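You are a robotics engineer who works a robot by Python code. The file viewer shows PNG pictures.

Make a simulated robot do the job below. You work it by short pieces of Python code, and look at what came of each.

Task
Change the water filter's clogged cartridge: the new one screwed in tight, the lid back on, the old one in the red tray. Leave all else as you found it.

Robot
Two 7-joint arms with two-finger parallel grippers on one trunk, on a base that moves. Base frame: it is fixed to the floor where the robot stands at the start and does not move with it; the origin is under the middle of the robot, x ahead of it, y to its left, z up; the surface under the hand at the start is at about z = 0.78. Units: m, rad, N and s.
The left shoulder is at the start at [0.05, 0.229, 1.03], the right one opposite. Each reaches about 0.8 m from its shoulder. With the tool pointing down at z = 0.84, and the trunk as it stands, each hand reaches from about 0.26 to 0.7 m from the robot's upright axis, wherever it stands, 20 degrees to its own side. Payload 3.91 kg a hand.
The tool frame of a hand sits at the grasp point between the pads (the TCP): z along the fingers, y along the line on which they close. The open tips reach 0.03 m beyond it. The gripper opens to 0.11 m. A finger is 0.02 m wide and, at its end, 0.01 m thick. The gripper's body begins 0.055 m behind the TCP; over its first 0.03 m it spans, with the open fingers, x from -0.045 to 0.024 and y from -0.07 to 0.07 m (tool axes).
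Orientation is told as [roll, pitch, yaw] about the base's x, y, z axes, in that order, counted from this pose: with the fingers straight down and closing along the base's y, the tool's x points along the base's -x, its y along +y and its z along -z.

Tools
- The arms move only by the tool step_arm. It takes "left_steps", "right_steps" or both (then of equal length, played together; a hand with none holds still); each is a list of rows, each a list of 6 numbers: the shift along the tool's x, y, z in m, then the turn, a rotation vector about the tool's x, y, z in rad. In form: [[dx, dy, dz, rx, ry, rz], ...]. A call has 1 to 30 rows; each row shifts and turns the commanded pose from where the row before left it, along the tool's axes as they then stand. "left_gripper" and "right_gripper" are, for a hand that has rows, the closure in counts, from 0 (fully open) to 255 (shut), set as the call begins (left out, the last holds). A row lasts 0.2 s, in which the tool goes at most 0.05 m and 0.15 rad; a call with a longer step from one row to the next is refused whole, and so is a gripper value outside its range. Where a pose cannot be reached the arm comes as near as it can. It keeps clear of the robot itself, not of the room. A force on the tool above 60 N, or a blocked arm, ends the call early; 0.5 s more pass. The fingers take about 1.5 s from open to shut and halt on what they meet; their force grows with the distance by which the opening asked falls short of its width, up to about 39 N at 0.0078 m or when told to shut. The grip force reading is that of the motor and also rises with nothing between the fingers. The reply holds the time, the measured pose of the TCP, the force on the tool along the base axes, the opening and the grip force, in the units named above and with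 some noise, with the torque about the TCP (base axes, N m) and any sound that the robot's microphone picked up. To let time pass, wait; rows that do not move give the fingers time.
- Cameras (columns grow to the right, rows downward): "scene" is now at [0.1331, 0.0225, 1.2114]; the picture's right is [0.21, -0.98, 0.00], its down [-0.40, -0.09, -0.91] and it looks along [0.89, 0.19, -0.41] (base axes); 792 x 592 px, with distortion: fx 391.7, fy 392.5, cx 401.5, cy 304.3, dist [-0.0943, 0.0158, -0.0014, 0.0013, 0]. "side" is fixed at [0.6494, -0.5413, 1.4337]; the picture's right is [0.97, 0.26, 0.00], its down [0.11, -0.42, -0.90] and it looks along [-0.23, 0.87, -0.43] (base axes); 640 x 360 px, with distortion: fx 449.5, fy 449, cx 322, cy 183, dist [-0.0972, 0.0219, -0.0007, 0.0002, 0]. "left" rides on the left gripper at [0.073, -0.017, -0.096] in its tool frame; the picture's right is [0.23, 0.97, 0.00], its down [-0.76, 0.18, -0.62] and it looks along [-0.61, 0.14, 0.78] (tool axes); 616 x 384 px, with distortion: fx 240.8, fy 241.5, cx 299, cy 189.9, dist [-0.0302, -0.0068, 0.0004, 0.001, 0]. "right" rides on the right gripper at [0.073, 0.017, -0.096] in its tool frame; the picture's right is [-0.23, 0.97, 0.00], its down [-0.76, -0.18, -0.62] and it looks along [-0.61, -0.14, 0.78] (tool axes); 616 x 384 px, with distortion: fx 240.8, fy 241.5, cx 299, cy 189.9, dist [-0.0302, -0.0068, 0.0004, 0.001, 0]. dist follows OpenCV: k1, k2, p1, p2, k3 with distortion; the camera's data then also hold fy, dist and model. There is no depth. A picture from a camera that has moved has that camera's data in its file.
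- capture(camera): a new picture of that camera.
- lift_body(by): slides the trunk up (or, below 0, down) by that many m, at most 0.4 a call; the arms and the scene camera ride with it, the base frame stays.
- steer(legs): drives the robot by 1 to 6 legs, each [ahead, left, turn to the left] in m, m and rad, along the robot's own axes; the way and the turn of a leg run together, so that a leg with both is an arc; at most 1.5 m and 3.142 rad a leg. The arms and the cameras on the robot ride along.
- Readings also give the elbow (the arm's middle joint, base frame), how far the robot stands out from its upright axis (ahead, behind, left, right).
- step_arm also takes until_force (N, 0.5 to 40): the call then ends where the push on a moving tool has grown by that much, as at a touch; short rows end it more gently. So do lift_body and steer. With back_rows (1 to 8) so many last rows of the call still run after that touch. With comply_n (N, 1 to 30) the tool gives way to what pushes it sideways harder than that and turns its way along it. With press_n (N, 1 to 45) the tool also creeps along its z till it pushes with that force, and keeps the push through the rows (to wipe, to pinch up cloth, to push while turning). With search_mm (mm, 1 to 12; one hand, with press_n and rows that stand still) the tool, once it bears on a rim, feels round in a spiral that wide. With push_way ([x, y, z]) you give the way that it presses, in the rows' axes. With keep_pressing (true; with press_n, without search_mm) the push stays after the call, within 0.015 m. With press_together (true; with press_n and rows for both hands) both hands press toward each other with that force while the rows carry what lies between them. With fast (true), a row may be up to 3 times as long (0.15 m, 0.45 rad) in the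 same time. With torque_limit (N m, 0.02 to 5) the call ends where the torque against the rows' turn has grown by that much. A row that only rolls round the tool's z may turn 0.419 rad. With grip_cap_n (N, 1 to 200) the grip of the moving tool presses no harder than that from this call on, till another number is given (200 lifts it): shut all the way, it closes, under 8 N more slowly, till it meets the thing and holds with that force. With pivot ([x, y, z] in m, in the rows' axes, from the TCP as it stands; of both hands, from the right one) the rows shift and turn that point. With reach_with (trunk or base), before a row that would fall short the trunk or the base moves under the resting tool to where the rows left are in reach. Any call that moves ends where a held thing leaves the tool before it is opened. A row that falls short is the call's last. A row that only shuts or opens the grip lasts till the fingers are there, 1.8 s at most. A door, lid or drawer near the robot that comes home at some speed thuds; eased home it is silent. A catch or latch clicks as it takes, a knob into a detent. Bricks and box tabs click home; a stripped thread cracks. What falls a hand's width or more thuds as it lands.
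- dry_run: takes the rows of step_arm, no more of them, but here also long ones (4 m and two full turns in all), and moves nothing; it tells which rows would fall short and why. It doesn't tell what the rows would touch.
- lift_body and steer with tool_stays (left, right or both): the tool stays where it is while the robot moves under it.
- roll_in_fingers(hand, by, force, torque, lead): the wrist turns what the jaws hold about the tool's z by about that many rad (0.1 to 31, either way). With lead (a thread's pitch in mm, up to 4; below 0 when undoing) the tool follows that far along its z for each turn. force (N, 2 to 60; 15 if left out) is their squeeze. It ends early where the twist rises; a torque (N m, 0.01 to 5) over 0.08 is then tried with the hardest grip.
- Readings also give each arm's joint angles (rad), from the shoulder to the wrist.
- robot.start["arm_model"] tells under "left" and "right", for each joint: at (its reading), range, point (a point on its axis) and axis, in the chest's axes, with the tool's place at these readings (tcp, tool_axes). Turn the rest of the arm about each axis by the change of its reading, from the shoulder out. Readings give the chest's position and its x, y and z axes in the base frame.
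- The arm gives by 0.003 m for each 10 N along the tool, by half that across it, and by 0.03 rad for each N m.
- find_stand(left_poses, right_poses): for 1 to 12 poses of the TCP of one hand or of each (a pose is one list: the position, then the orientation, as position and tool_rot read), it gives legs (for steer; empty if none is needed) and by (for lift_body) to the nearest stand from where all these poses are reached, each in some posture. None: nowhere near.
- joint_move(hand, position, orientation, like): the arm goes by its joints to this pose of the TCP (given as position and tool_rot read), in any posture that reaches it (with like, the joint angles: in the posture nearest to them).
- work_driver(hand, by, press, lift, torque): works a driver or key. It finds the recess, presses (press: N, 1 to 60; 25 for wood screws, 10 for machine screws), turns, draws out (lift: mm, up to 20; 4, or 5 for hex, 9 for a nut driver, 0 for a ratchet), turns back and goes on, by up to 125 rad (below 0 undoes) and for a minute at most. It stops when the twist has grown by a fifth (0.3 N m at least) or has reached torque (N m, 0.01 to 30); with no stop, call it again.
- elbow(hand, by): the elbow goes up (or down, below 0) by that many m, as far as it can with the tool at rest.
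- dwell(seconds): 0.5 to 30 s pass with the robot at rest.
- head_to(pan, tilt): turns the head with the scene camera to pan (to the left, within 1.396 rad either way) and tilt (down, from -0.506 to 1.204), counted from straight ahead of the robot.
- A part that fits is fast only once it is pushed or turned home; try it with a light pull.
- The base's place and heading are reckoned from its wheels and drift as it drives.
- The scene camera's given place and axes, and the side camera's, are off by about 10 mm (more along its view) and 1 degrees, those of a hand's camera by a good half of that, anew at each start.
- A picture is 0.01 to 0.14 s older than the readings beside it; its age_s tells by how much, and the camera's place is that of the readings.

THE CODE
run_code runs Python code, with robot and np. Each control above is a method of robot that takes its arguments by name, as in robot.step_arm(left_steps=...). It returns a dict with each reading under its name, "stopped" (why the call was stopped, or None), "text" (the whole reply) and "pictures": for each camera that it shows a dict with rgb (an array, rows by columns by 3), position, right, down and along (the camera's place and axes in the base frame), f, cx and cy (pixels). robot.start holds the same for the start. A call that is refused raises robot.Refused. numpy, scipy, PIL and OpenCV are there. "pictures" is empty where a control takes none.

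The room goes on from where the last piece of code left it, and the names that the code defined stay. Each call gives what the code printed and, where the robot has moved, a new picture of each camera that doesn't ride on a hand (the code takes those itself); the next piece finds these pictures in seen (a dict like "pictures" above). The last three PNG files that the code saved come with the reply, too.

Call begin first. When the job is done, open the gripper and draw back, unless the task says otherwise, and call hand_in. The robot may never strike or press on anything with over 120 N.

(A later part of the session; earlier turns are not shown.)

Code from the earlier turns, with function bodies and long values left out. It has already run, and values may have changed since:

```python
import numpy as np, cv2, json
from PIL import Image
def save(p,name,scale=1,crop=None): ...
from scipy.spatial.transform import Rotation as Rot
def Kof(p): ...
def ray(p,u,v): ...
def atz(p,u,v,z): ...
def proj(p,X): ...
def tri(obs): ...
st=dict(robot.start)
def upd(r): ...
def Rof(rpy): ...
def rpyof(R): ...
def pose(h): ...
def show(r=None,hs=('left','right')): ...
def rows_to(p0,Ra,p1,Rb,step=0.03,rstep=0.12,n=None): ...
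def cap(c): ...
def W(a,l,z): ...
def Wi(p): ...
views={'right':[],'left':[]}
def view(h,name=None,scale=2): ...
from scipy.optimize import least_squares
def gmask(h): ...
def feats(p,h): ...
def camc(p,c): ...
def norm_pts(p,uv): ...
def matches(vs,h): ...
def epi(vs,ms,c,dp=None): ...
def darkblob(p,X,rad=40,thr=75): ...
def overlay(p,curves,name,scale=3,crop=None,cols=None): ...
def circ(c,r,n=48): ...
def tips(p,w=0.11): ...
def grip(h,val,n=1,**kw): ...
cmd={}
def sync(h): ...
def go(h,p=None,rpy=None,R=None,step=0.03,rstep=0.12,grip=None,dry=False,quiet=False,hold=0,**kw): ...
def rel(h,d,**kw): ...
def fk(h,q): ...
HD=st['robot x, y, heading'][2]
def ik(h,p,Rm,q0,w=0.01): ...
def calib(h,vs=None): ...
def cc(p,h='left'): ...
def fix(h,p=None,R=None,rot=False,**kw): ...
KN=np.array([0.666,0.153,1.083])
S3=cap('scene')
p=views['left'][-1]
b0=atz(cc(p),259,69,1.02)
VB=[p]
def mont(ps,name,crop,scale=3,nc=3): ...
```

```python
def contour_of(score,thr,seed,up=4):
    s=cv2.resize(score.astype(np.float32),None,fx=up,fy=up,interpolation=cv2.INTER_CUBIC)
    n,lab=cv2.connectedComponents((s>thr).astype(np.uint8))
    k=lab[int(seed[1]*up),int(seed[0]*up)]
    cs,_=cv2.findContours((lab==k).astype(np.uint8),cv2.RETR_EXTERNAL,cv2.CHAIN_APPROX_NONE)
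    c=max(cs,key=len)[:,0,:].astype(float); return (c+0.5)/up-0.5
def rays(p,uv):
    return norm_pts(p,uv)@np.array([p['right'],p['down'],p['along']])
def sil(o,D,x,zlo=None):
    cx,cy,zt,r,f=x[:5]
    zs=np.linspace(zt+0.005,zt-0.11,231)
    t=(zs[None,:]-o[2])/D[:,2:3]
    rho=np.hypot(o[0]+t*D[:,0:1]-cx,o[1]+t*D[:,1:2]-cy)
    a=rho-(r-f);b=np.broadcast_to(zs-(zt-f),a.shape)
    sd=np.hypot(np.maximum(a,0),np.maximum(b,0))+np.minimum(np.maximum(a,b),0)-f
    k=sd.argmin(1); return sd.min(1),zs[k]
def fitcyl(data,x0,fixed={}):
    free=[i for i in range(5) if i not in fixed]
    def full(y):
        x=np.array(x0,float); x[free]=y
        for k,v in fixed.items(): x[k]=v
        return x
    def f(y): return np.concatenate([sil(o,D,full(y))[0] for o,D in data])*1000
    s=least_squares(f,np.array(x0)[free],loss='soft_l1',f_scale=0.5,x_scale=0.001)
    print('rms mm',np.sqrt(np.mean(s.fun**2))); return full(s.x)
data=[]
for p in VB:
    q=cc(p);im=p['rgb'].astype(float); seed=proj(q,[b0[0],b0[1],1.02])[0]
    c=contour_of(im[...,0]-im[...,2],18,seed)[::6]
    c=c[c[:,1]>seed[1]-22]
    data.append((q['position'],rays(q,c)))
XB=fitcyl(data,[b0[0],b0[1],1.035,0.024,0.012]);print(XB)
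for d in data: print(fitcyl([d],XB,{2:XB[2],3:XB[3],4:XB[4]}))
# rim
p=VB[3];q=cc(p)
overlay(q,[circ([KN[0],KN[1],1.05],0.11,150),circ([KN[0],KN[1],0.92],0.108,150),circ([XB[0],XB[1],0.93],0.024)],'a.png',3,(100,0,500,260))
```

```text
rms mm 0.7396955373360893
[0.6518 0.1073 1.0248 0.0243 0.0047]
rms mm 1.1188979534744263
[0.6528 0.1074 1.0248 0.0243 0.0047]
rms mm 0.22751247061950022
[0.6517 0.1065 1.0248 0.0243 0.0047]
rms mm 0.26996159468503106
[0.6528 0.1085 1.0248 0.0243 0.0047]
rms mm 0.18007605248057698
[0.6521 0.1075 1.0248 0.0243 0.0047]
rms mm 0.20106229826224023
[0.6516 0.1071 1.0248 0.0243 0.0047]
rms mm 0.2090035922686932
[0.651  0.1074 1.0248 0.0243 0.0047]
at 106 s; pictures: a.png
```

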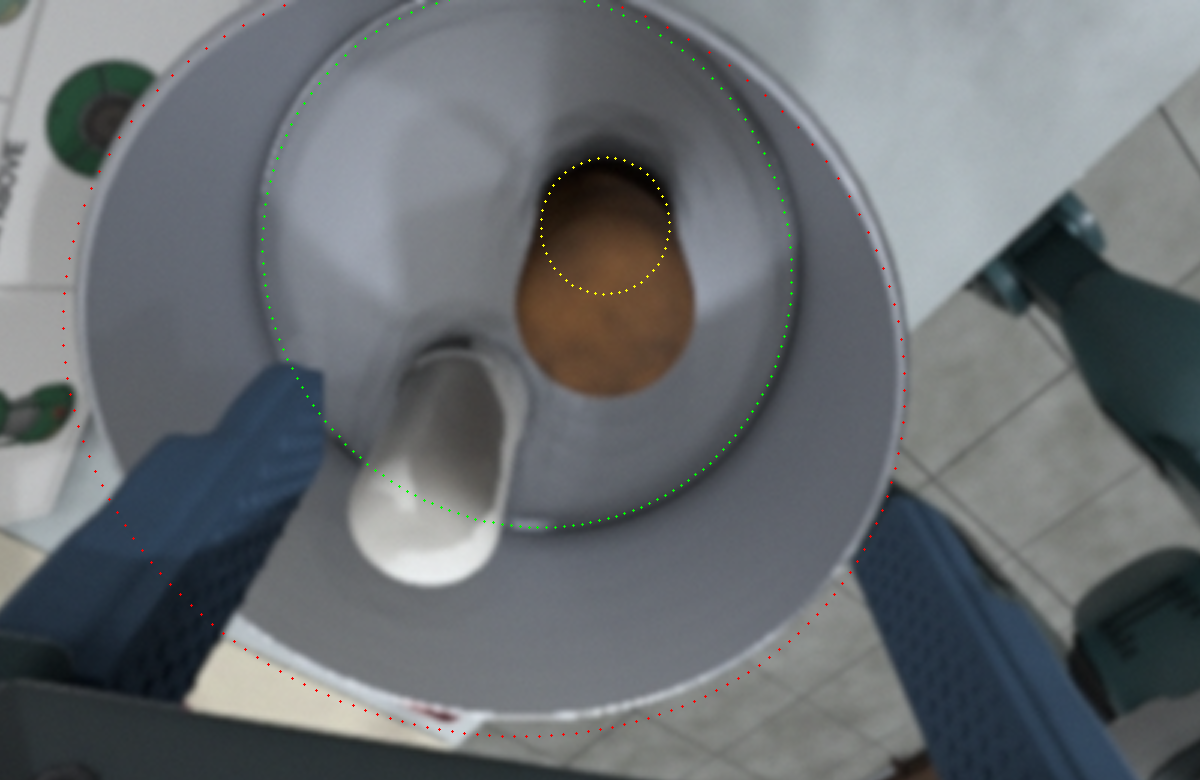

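```python
AX=np.array([0.6519,0.1074])
go('left',[*AX,1.085],[0,0,HD-0.65],grip=112,hold=2)
fix('left',[*AX,1.075],rot=True)
go('left',[*AX,1.04],step=0.005,until_force=4)
fix('left')
p=view('left','a.png')
```

```text
left p [0.6533, 0.106, 1.0867] rot [-0.001, 0.002, -0.907] F [0.3, -0.1, -0.2] M [0.02, 0.02, 0.02] w 0.0616 g 0.2 q [1.833, 0.22, -1.817, 1.309, -1.272, 1.461, -2.751]
left p [0.6518, 0.1087, 1.0742] rot [-0.001, 0.001, -0.903] F [-0.4, 0.4, -0.4] M [0.0, 0.04, -0.01] w 0.0616 g 0.1 q [1.815, 0.227, -1.827, 1.325, -1.286, 1.44, -2.74]
left p [0.6523, 0.1091, 1.0392] rot [-0.001, 0.003, -0.903] F [-0.4, 0.6, -0.4] M [0.01, 0.02, -0.02] w 0.0616 g 0.2 q [1.759, 0.229, -1.854, 1.337, -1.332, 1.386, -2.73]
left p [0.6522, 0.1086, 1.0402] rot [-0.001, 0.003, -0.903] F [-0.1, -0.4, 0.6] M [0.03, -0.01, -0.01] w 0.0616 g 0.1 q [1.759, 0.223, -1.852, 1.332, -1.33, 1.388, -2.73]
at 111 s; pictures: scene, side, a.png
```

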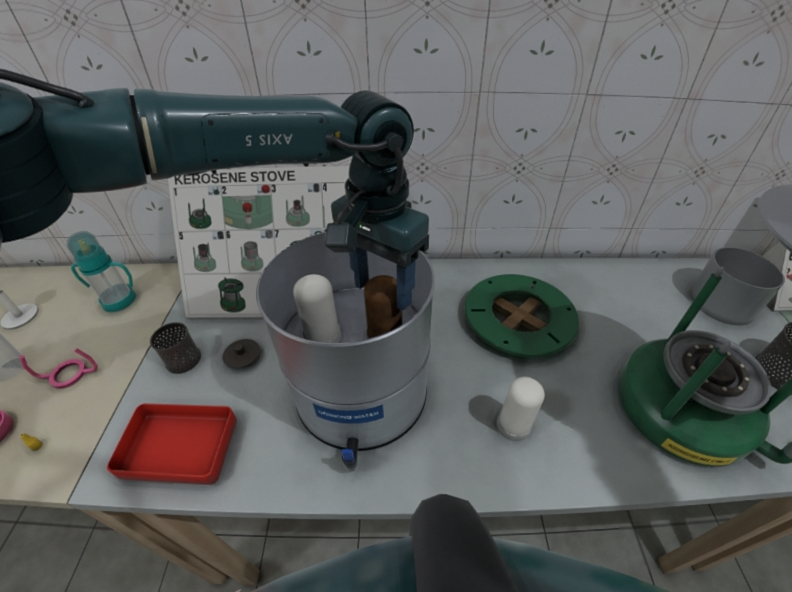

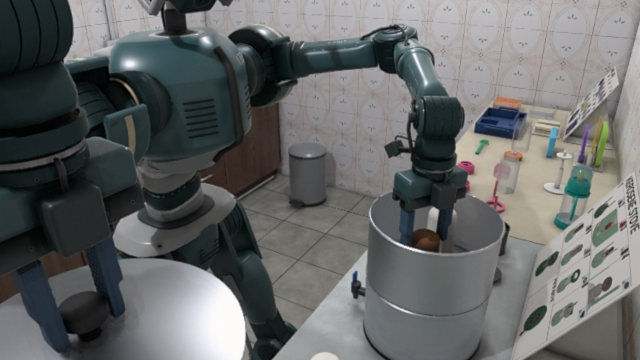

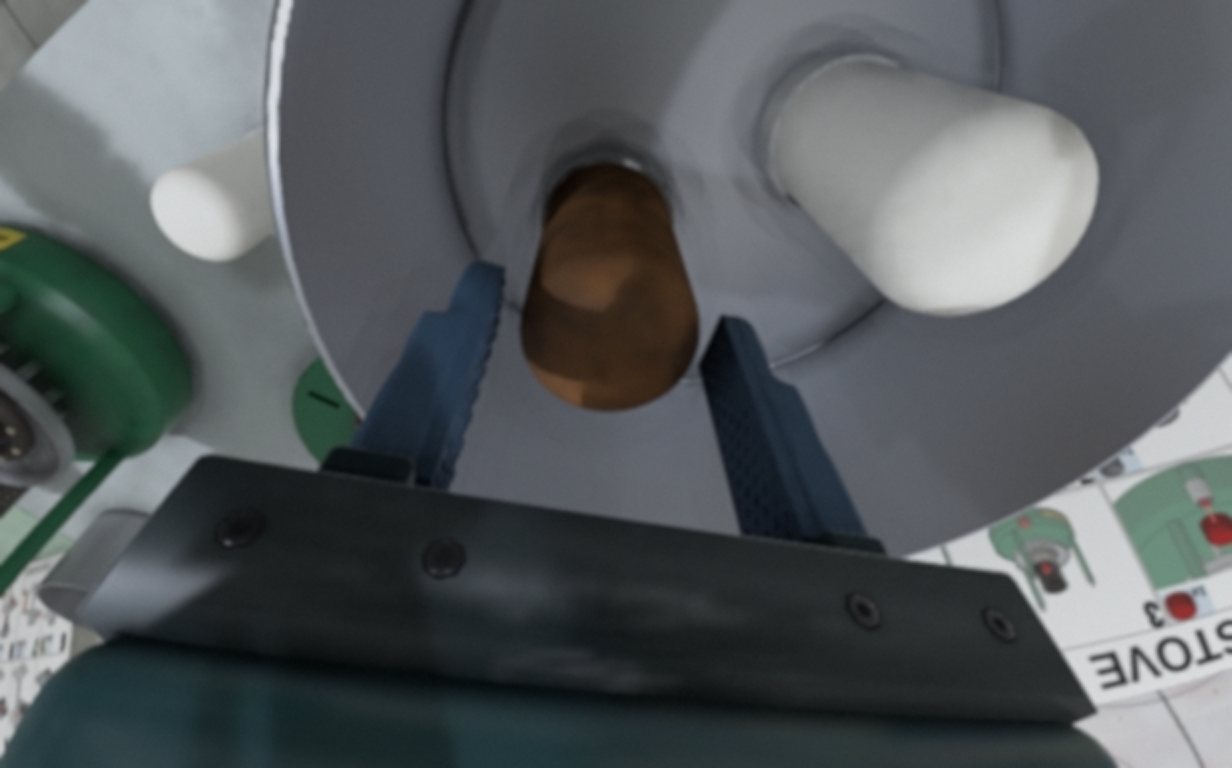

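```python
def fitbrown(p,x):
    q=cc(p);im=p['rgb'].astype(float); seed=proj(q,[x[0],x[1],x[2]-0.005])[0]
    c=contour_of(im[...,0]-im[...,2],14,seed)[::6]; c=c[c[:,1]>seed[1]-30]
    return (q['position'],rays(q,c))
d=fitbrown(p,XB); print(fitcyl([d],XB,{2:XB[2],3:XB[3],4:XB[4]})); XB2=fitcyl(data+[d,d],XB);print(XB2)
go('left',[AX[0],AX[1]-0.0005,1.009],step=0.005,until_force=4)
print(st['left_position'])
grip('left',255,1,grip_cap_n=30)
r=upd(robot.dwell(seconds=0.6));show(r,('left',))
OLDPOSE=pose('left')
p=view('left','a.png');Dx=cap('side');save(Dx,'b.png',5,(350,130,530,290))
Sref=cap('scene')
```

```text
rms mm 1.890323680610527
[0.6506 0.1081 1.0248 0.0243 0.0047]
rms mm 1.0181202807771537
[ 0.6519  0.1075  1.0211  0.024  -0.0017]
left p [0.6524, 0.1061, 1.0085] rot [-0.001, 0.003, -0.903] F [-0.4, -1.2, 0.5] M [0.0, 0.02, 0.02] w 0.0616 g 0.1 q [1.705, 0.215, -1.876, 1.323, -1.368, 1.34, -2.724]
[0.6524, 0.1061, 1.0085]
left p [0.6521, 0.1068, 1.0084] rot [0.002, 0.002, -0.901] F [2.0, 2.0, 0.9] M [-0.05, -0.01, -0.04] w 0.0508 g 27.0 q [1.705, 0.213, -1.876, 1.321, -1.37, 1.34, -2.724]
left p [0.6521, 0.1068, 1.0084] rot [0.002, 0.002, -0.901] F [2.5, 2.2, 0.4] M [0.01, 0.01, -0.03] w 0.0508 g 26.7 q [1.705, 0.213, -1.876, 1.321, -1.37, 1.34, -2.724]
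at 115 s; pictures: scene, side, a.png, b.png
```

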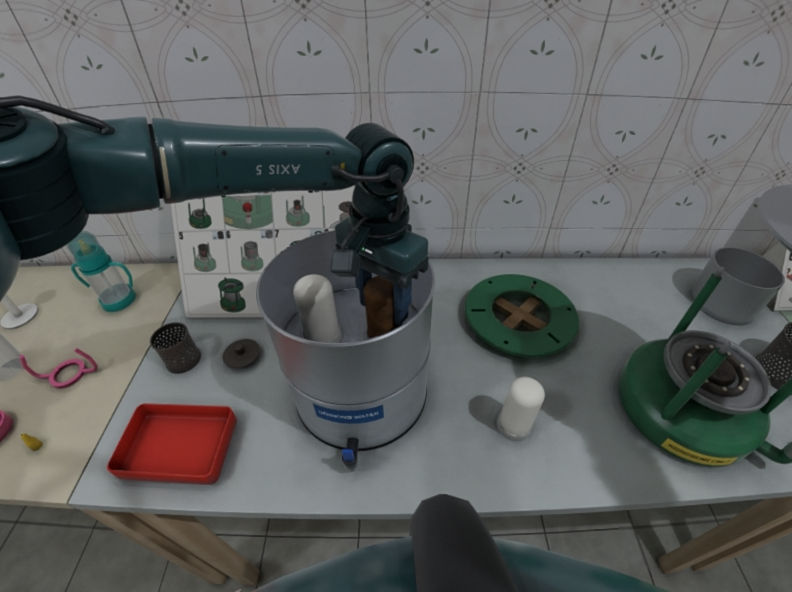

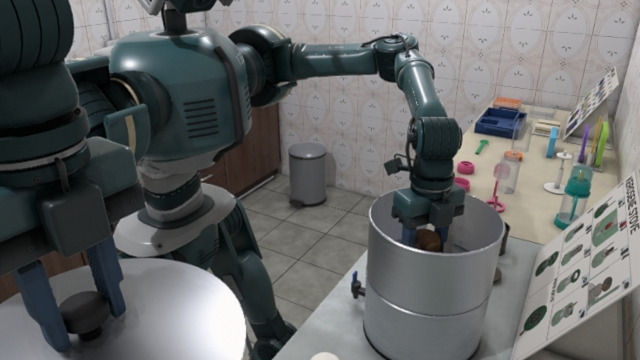

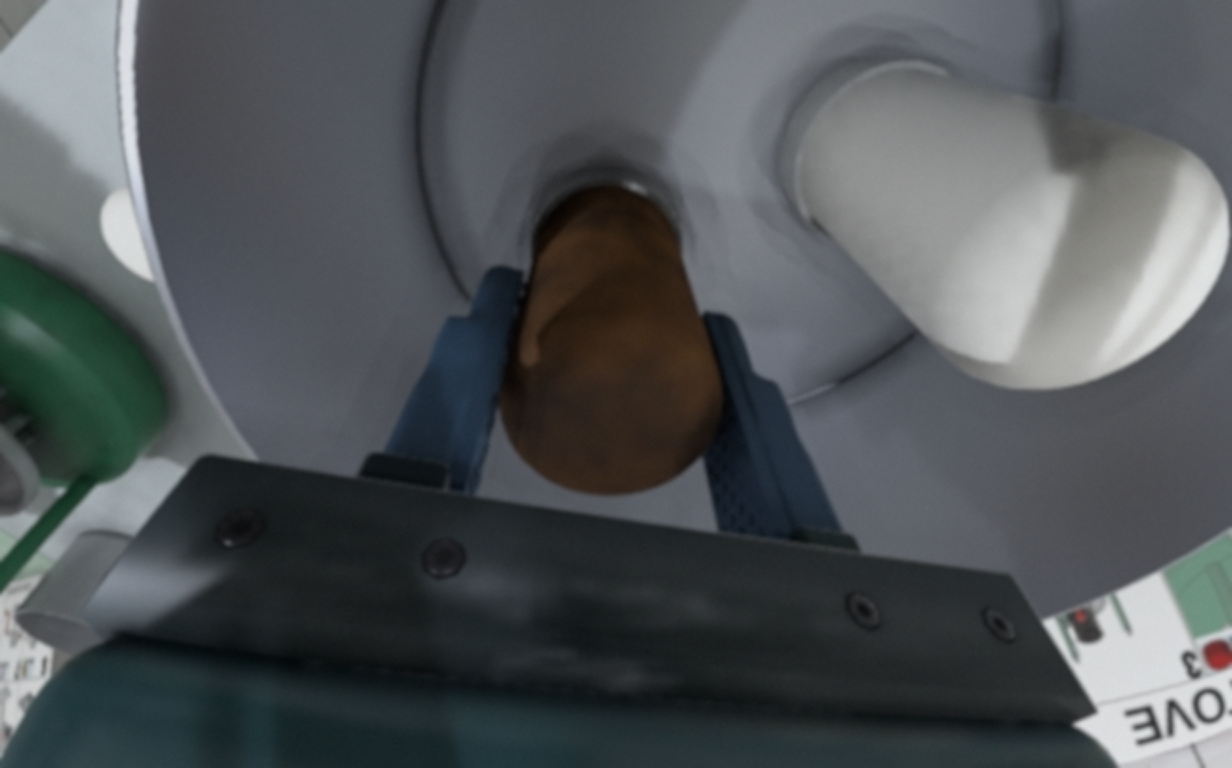

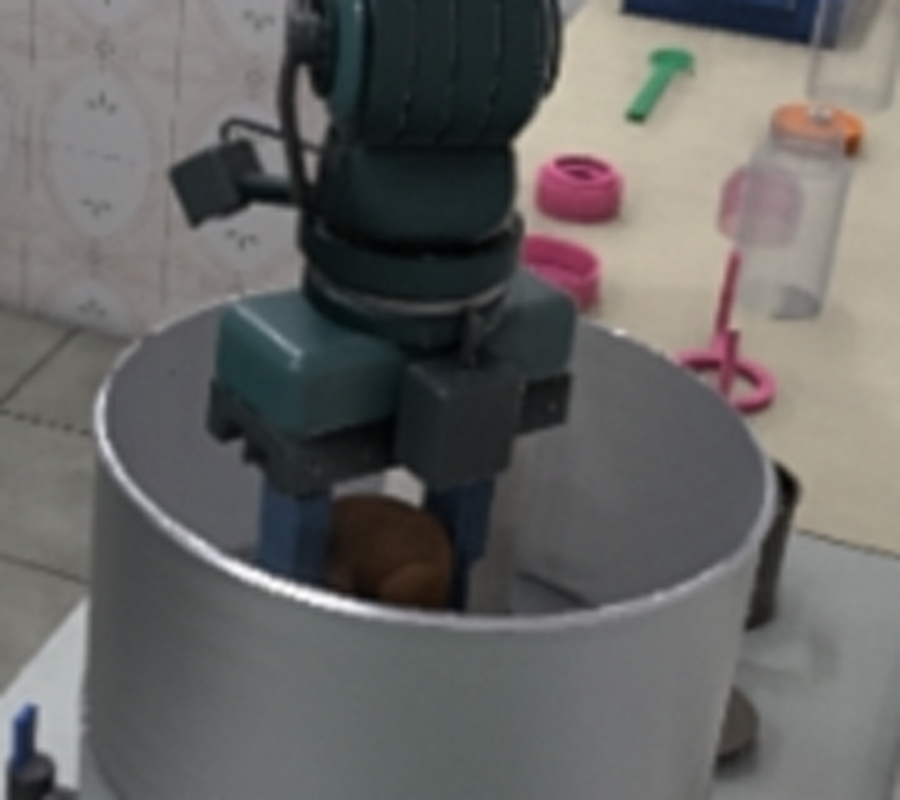

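```python
def turn(h,ang,dz=0.0,per=0.05,dxy=(0,0),hold=2,**kw):
    # ang: about base +z (anticlockwise from above positive)
    p0,Ra=cmd[h]; Rb=Rot.from_rotvec([0,0,ang]).as_matrix()@Ra; p1=p0+[dxy[0],dxy[1],dz]
    n=max(1,int(np.ceil(abs(ang)/per-1e-9)))
    rows=rows_to(p0,Ra,p1,Rb,n=n)+[[0]*6]*hold
    y0=st[h+'_tool_rot'][2]
    r=upd(robot.step_arm(**{h+'_steps':rows},**kw))
    if r['stopped'] or 'press_n' in kw:
        dy=(st[h+'_tool_rot'][2]-y0+np.pi)%(2*np.pi)-np.pi; fr=dy/ang if ang else 1
        pp=p0+(p1-p0)*fr
        if 'press_n' in kw: pp[2]=st[h+'_position'][2]
        cmd[h]=(pp,Rot.from_rotvec([0,0,dy]).as_matrix()@Ra)
    else: cmd[h]=(p1,Rb)
    if r['stopped']: print('STOPPED',r['stopped'])
    print('p',st[h+'_position'],'rot',st[h+'_tool_rot'],'F',st[h+'_force'],'M',st[h+'_moment'],'w',st[h+'_gripper_width'],'q7',st[h+'_joint angles'][6],[l for l in r['text'].split('\n') if any(w in l for w in('sound','heard','short','click','thud'))])
    return r
rel('left',[0.0004,0.0004,0],hold=2)
for i in range(5):
    r=turn('left',0.06,per=0.03,torque_limit=1.2)
    if r['stopped']: break
p=view('left','a.png')
Sx=cap('scene');mont([Sref,Sx],'b.png',(240,220,460,480),3,2)
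```

```text
left p [0.6521, 0.1068, 1.0084] rot [0.002, 0.002, -0.901] F [1.6, 2.0, 0.3] M [-0.03, 0.04, -0.05] w 0.0508 g 26.7 q [1.705, 0.213, -1.876, 1.321, -1.37, 1.34, -2.724]
p [0.6521, 0.1068, 1.0084] rot [0.001, 0.002, -0.852] F [3.0, 2.5, 1.8] M [-0.04, -0.04, -0.31] w 0.0508 q7 -2.674 []
p [0.6521, 0.1067, 1.0085] rot [0.002, 0.0, -0.789] F [2.2, 2.3, 0.7] M [0.02, 0.06, -0.33] w 0.0508 q7 -2.613 []
p [0.652, 0.1067, 1.0085] rot [0.002, 0.002, -0.731] F [3.2, -0.2, 0.0] M [-0.01, 0.05, -0.25] w 0.0508 q7 -2.555 []
p [0.652, 0.1067, 1.0085] rot [0.002, 0.002, -0.667] F [0.3, 1.7, 0.4] M [-0.02, 0.01, -0.22] w 0.0508 q7 -2.494 []
p [0.652, 0.1067, 1.0085] rot [0.001, 0.001, -0.607] F [1.0, 1.0, 0.3] M [-0.03, -0.02, -0.17] w 0.0508 q7 -2.433 []
at 121 s; pictures: scene, side, a.png, b.png
```

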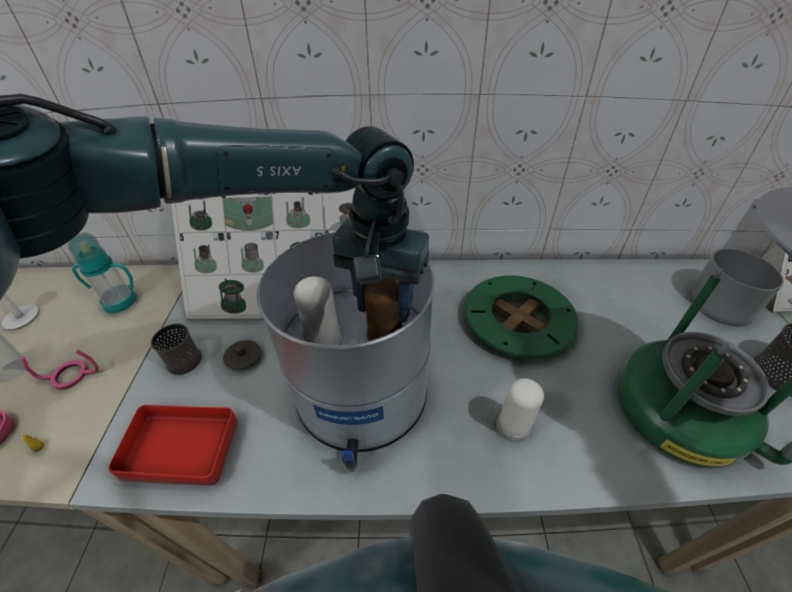

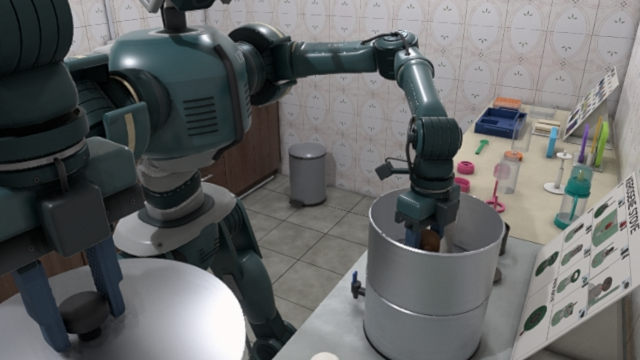

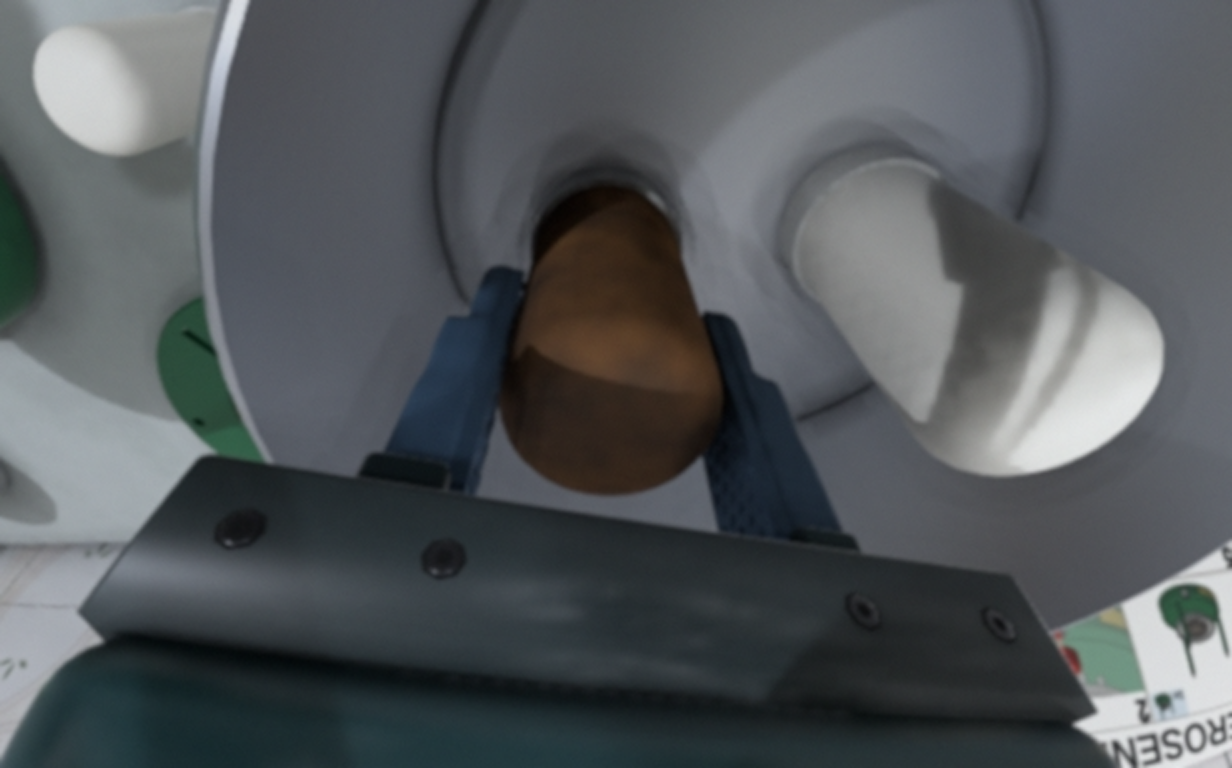

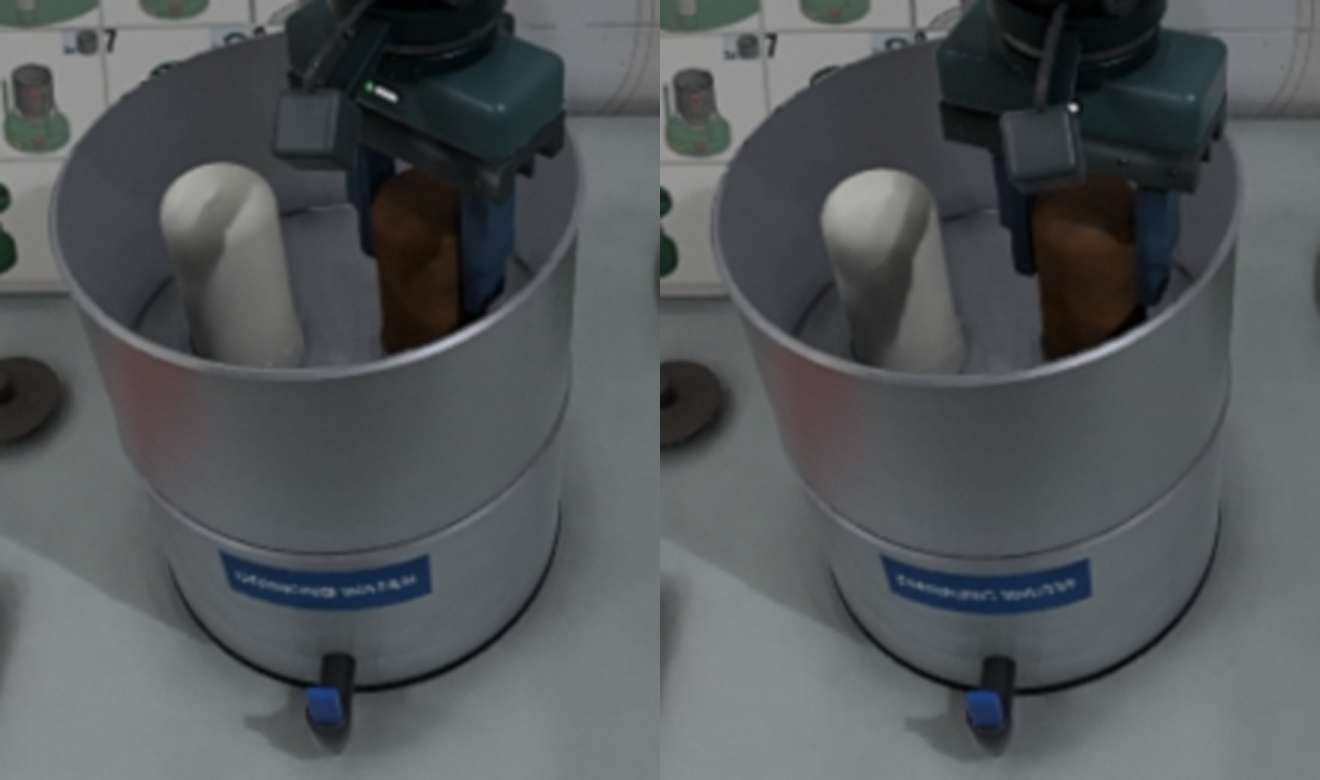

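```python
tot=0.3
for i in range(8):
    F=np.array(st['left_force'])
    dz=0.00024+np.clip((F[2]+1.0)*0.00015,-0.0005,0.0005)
    r=turn('left',0.5,dz=dz,per=0.1,dxy=np.clip(F[:2]*0.00008,-0.0005,0.0005),hold=3,torque_limit=0.6); tot+=0.5
    if r['stopped'] or np.linalg.norm(st['left_force'])>15: break
print(tot)
p=view('left','a.png')
```

```text
p [0.6519, 0.1064, 1.0087] rot [0.001, 0.002, -0.101] F [2.0, -0.6, -0.2] M [-0.04, -0.02, -0.02] w 0.0508 q7 -1.932 []
p [0.6518, 0.1068, 1.0088] rot [0.001, 0.001, 0.399] F [2.3, -0.9, -0.1] M [0.02, 0.0, -0.03] w 0.0508 q7 -1.436 []
p [0.6519, 0.1066, 1.0089] rot [0.002, 0.001, 0.897] F [2.0, -2.9, -2.0] M [-0.01, -0.06, -0.03] w 0.0508 q7 -0.949 []
p [0.6522, 0.1065, 1.0091] rot [0.002, 0.003, 1.402] F [2.7, -3.2, -1.8] M [0.01, -0.05, -0.06] w 0.0508 q7 -0.454 []
p [0.6537, 0.1062, 1.0099] rot [0.001, 0.002, 1.898] F [2.1, -1.2, -0.9] M [-0.05, 0.01, -0.02] w 0.0508 q7 0.023 []
p [0.6539, 0.1064, 1.0101] rot [0.001, 0.002, 2.403] F [3.6, -0.7, -1.4] M [-0.04, -0.03, -0.05] w 0.0508 q7 0.515 []
p [0.654, 0.1066, 1.0102] rot [0.004, 0.0, 2.905] F [3.3, 0.3, -1.8] M [-0.09, -0.05, -0.04] w 0.0508 q7 0.986 []
p [0.6547, 0.1068, 1.0103] rot [0.001, 0.002, -2.882] F [2.7, 2.2, 0.0] M [0.0, 0.0, -0.03] w 0.0508 q7 1.477 []
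4.3
at 135 s; pictures: scene, side, a.png
```

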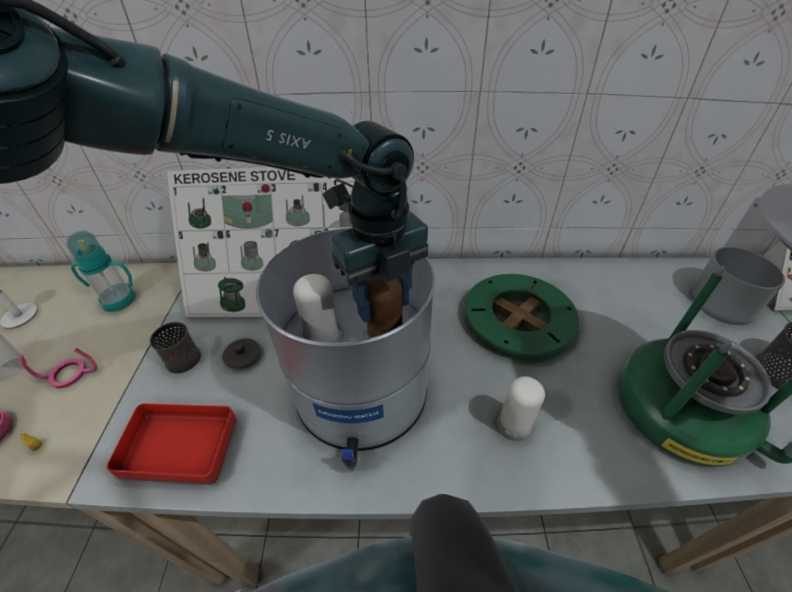

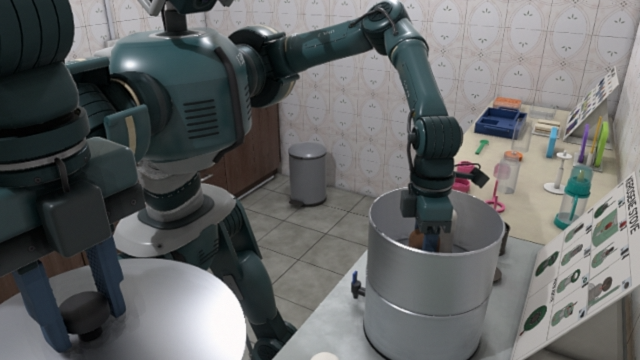

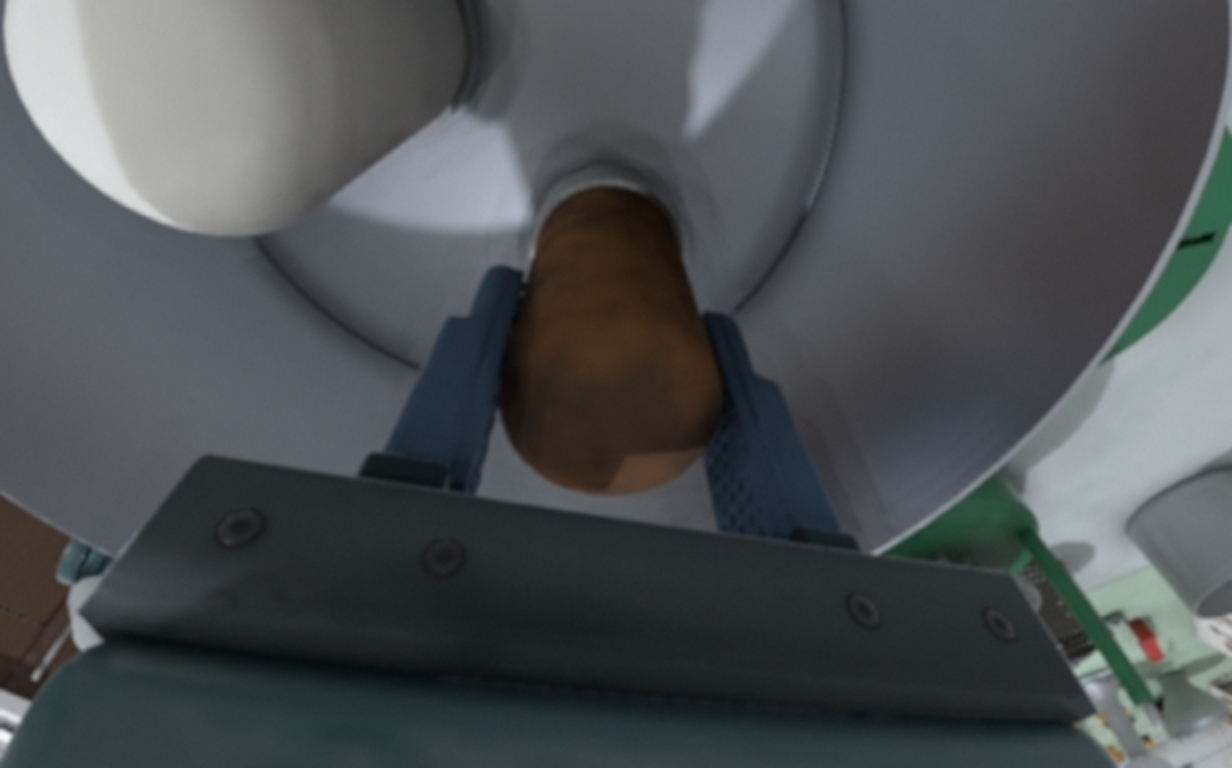

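```python
for i in range(3):
    F=np.array(st['left_force'])
    dz=0.00022+np.clip((F[2]+1.0)*0.00015,-0.0005,0.0005)
    r=turn('left',0.45,dz=dz,per=0.1,dxy=np.clip(F[:2]*0.0001,-0.0005,0.0005),hold=3,torque_limit=0.6); tot+=0.45
    if r['stopped'] or np.linalg.norm(st['left_force'])>15: break
print(tot); zc=cmd['left'][0][2]
r=rel('left',[0,0,0.004],step=0.0007,until_force=5)
r=upd(robot.dwell(seconds=0.5));show(r,('left',))
```

```text
p [0.6546, 0.107, 1.0105] rot [0.001, 0.001, -2.43] F [-2.3, 2.5, -0.2] M [-0.04, -0.07, -0.05] w 0.0508 q7 1.927 []
p [0.6544, 0.1072, 1.0106] rot [0.0, 0.0, -1.981] F [-0.3, 2.5, -2.5] M [-0.05, -0.02, 0.0] w 0.0508 q7 2.374 []
p [0.6528, 0.108, 1.0096] rot [0.002, 0.002, -1.529] F [-0.3, 3.6, -2.1] M [-0.04, -0.06, -0.02] w 0.0508 q7 2.798 []
5.65
STOPPED: stopped in row 4 (left hand): the force on the tool changed by as much as was asked; the commanded pose now lies on the row's line, as far along as the tool got
left p [0.6533, 0.1076, 1.0096] rot [0.002, 0.001, -1.533] F [1.0, 0.9, -1.2] M [0.06, -0.05, -0.06] w 0.0508 g 26.8 q [1.969, 0.065, -2.307, 1.319, -0.93, 1.065, 2.794]
left p [0.6533, 0.1076, 1.0096] rot [0.002, 0.001, -1.533] F [2.3, -0.1, 0.9] M [0.01, 0.03, 0.05] w 0.0508 g 27.1 q [1.969, 0.066, -2.307, 1.319, -0.93, 1.065, 2.794]
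at 142 s; pictures: scene, side
```

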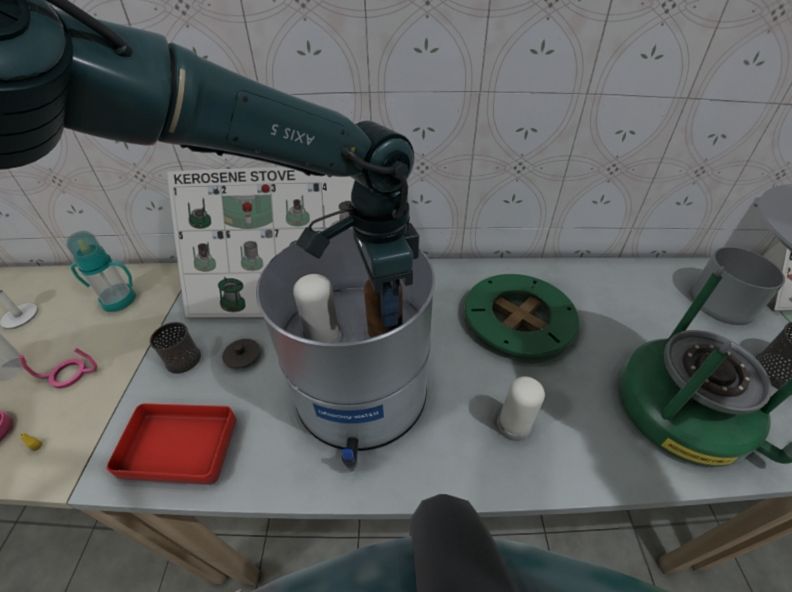

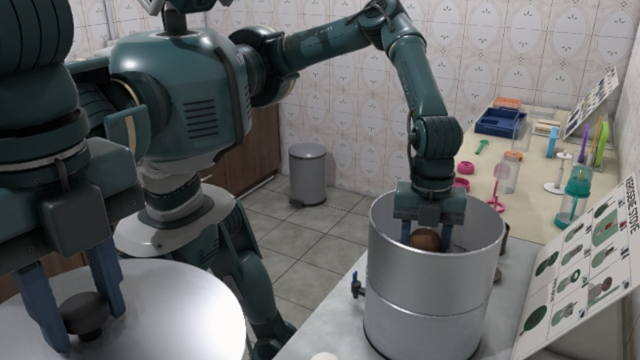

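```python
AX=np.array([0.6532,0.1072])
grip('left',108,2)
fix('left',[*AX,1.011])
for i in range(2):
    r=turn('left',-2.5,per=0.14,hold=1,until_force=5)
    if r['stopped']: break
if not r['stopped']:
    fix('left',[*AX,1.011])
    grip('left',255,1,grip_cap_n=30)
    r=upd(robot.dwell(seconds=0.5));show(r,('left',))
p=view('left','a.png')
```

```text
left p [0.6523, 0.1076, 1.0095] rot [0.002, 0.001, -1.533] F [0.9, -0.4, 0.3] M [0.02, 0.02, -0.02] w 0.063 g 0.0 q [1.969, 0.066, -2.307, 1.321, -0.93, 1.063, 2.796]
left p [0.6532, 0.1068, 1.0113] rot [0.0, 0.001, -1.533] F [0.2, 0.0, 0.3] M [0.02, -0.01, 0.0] w 0.063 g 0.0 q [1.97, 0.065, -2.306, 1.316, -0.929, 1.07, 2.791]
p [0.6533, 0.1064, 1.0116] rot [-0.005, 0.001, 2.246] F [0.2, -0.4, -0.9] M [-0.04, 0.0, -0.04] w 0.063 q7 0.398 []
p [0.6542, 0.106, 1.0131] rot [-0.002, 0.002, -0.252] F [-0.3, 0.3, 1.3] M [0.03, -0.04, -0.01] w 0.063 q7 -2.077 []
left p [0.6534, 0.1076, 1.0097] rot [-0.002, 0.002, -0.25] F [0.8, -0.7, 0.5] M [-0.04, 0.0, 0.02] w 0.063 g 0.0 q [1.681, 0.222, -1.84, 1.319, -1.401, 1.361, -2.07]
left p [0.653, 0.1081, 1.0106] rot [-0.002, 0.002, -0.25] F [-0.3, -2.2, 0.4] M [0.0, -0.01, -0.01] w 0.0509 g 26.4 q [1.681, 0.222, -1.84, 1.318, -1.401, 1.36, -2.072]
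left p [0.653, 0.1081, 1.0106] rot [-0.002, 0.002, -0.25] F [-0.2, -2.5, 0.3] M [0.0, 0.0, 0.01] w 0.0509 g 26.5 q [1.681, 0.222, -1.84, 1.318, -1.401, 1.36, -2.072]
at 154 s; pictures: scene, side, a.png
```

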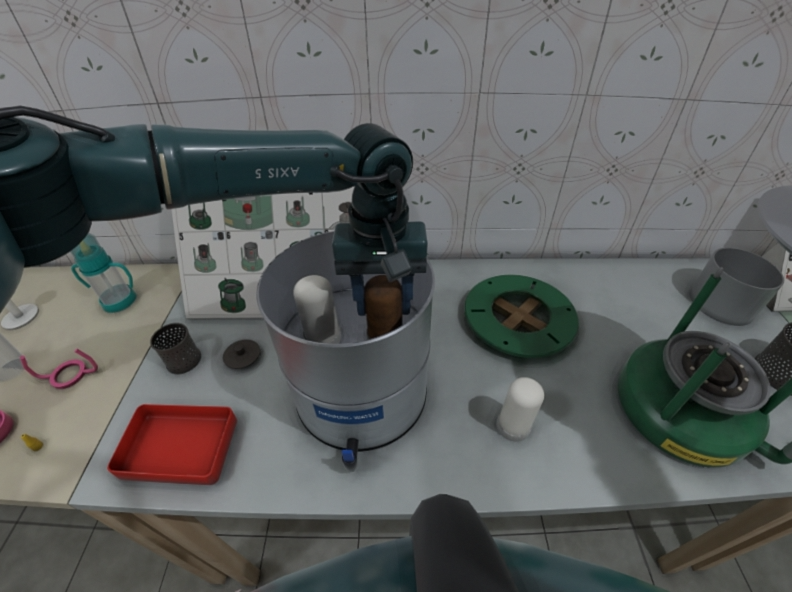

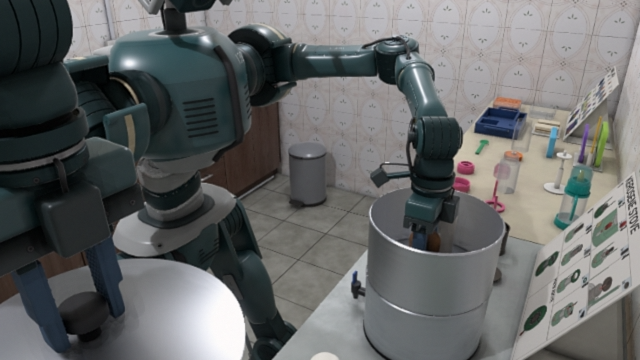

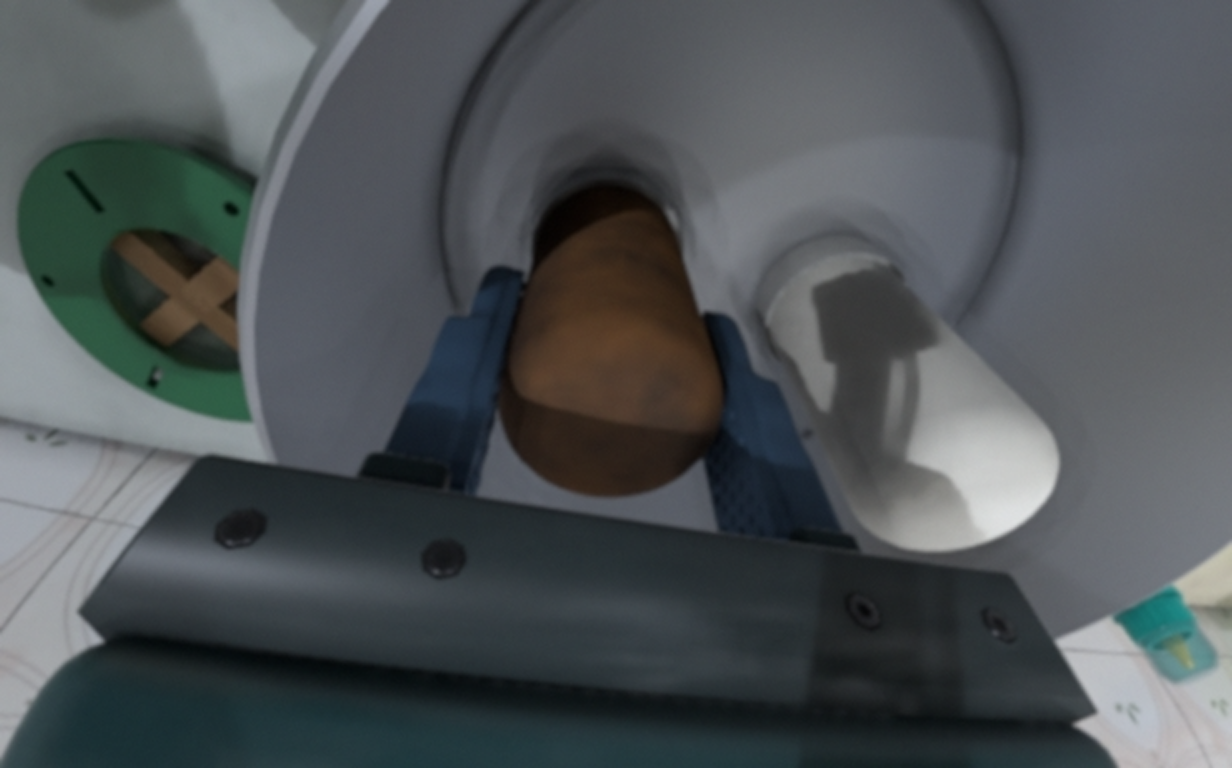

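```python
z0=st['left_position'][2]
for i in range(10):
    F=np.array(st['left_force'])
    dz=0.00022+np.clip((F[2]+4.0)*0.00025,-0.0005,0.001)
    r=turn('left',0.47,dz=dz,per=0.1,dxy=np.clip(F[:2]*0.0001,-0.0005,0.0005),hold=3,torque_limit=0.6); tot+=0.47
    if r['stopped'] or np.linalg.norm(st['left_force'])>15: break
    if st['left_position'][2]-z0>0.004: break
print(tot)
p=view('left','a.png')
```

```text
p [0.6529, 0.1079, 1.0107] rot [-0.003, 0.0, 0.223] F [2.0, -3.2, 0.7] M [-0.01, 0.01, -0.05] w 0.0509 q7 -1.604 []
p [0.653, 0.1077, 1.0109] rot [-0.002, -0.002, 0.692] F [-1.2, -1.9, -2.9] M [-0.02, -0.04, -0.02] w 0.0509 q7 -1.136 []
p [0.6528, 0.1078, 1.011] rot [-0.003, -0.001, 1.159] F [0.3, -3.3, -3.1] M [0.01, 0.01, -0.03] w 0.0509 q7 -0.67 []
p [0.6529, 0.1079, 1.0111] rot [0.0, -0.001, 1.633] F [1.1, -0.8, -6.0] M [-0.04, 0.04, 0.03] w 0.0509 q7 -0.204 []
p [0.6544, 0.1057, 1.0108] rot [-0.003, 0.0, 2.103] F [-0.3, 2.7, -2.6] M [-0.04, 0.01, -0.03] w 0.0509 q7 0.26 []
p [0.6547, 0.1057, 1.0109] rot [-0.001, 0.0, 2.575] F [1.2, 0.6, -6.3] M [-0.06, 0.02, 0.03] w 0.0509 q7 0.721 []
p [0.6547, 0.1058, 1.011] rot [-0.001, 0.0, 3.046] F [-0.3, 4.2, -3.9] M [-0.06, -0.02, -0.02] w 0.0509 q7 1.178 []
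p [0.6547, 0.1061, 1.0112] rot [-0.002, 0.0, -2.772] F [2.5, -0.3, -2.6] M [-0.01, 0.0, 0.01] w 0.0509 q7 1.625 []
p [0.6546, 0.1062, 1.0113] rot [-0.002, 0.0, -2.302] F [3.1, -0.4, -2.7] M [-0.02, 0.0, 0.06] w 0.0509 q7 2.077 []
p [0.6549, 0.1075, 1.0103] rot [-0.001, -0.002, -1.831] F [-1.9, -1.1, -5.6] M [-0.04, -0.01, 0.03] w 0.0509 q7 2.524 []
10.350000000000001
at 171 s; pictures: scene, side, a.png
```

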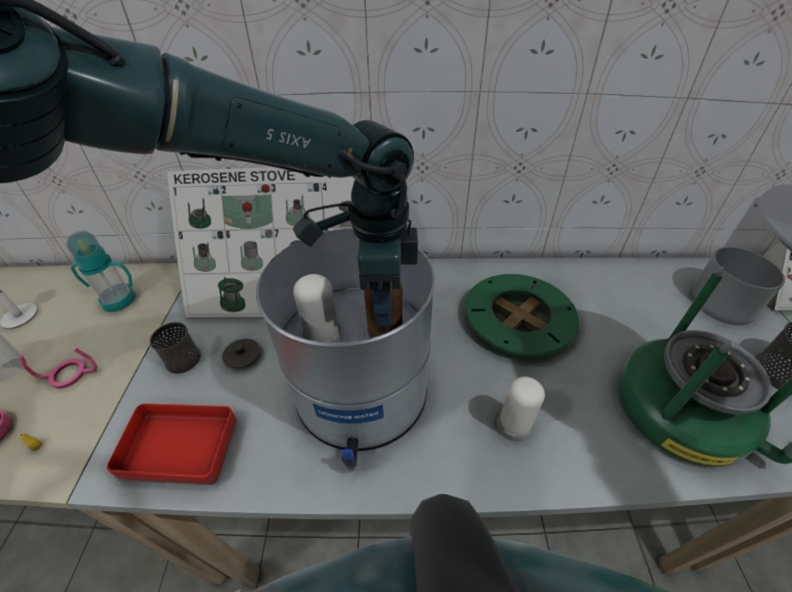

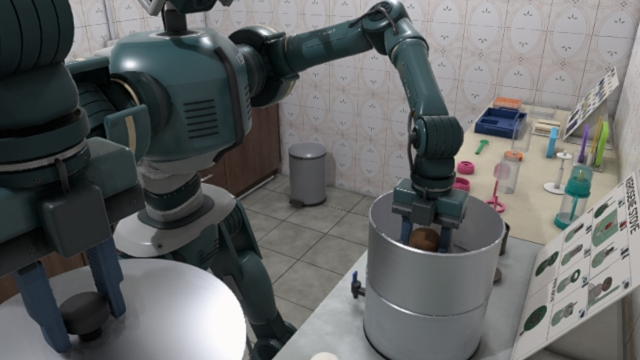

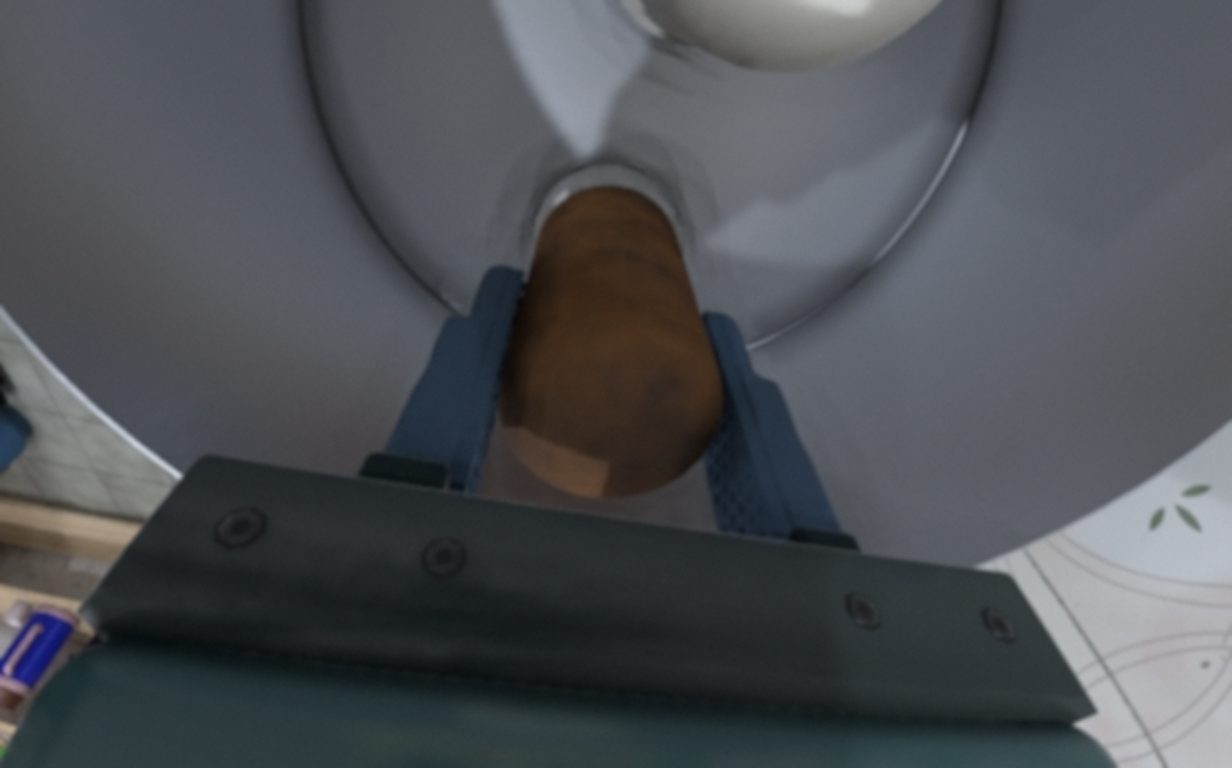

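```python
r=rel('left',[0,0,0.004],step=0.0007,until_force=4)
r=upd(robot.dwell(seconds=0.7));show(r,('left',)); print(cmd['left'][0])
```

```text
STOPPED: stopped in row 5 (left hand): the force on the tool changed by as much as was asked; the commanded pose now lies on the row's line, as far along as the tool got
left p [0.6547, 0.1071, 1.0103] rot [-0.001, -0.002, -1.833] F [0.0, -0.3, -5.0] M [0.05, -0.03, 0.02] w 0.0509 g 26.8 q [1.934, 0.096, -2.243, 1.318, -1.002, 1.105, 2.522]
left p [0.6547, 0.1071, 1.0103] rot [-0.001, -0.002, -1.833] F [-0.5, 0.4, -2.7] M [0.02, 0.07, 0.01] w 0.0509 g 26.5 q [1.932, 0.096, -2.241, 1.316, -1.002, 1.107, 2.52]
[0.654  0.1067 1.0103]
at 173 s; pictures: scene, side
```

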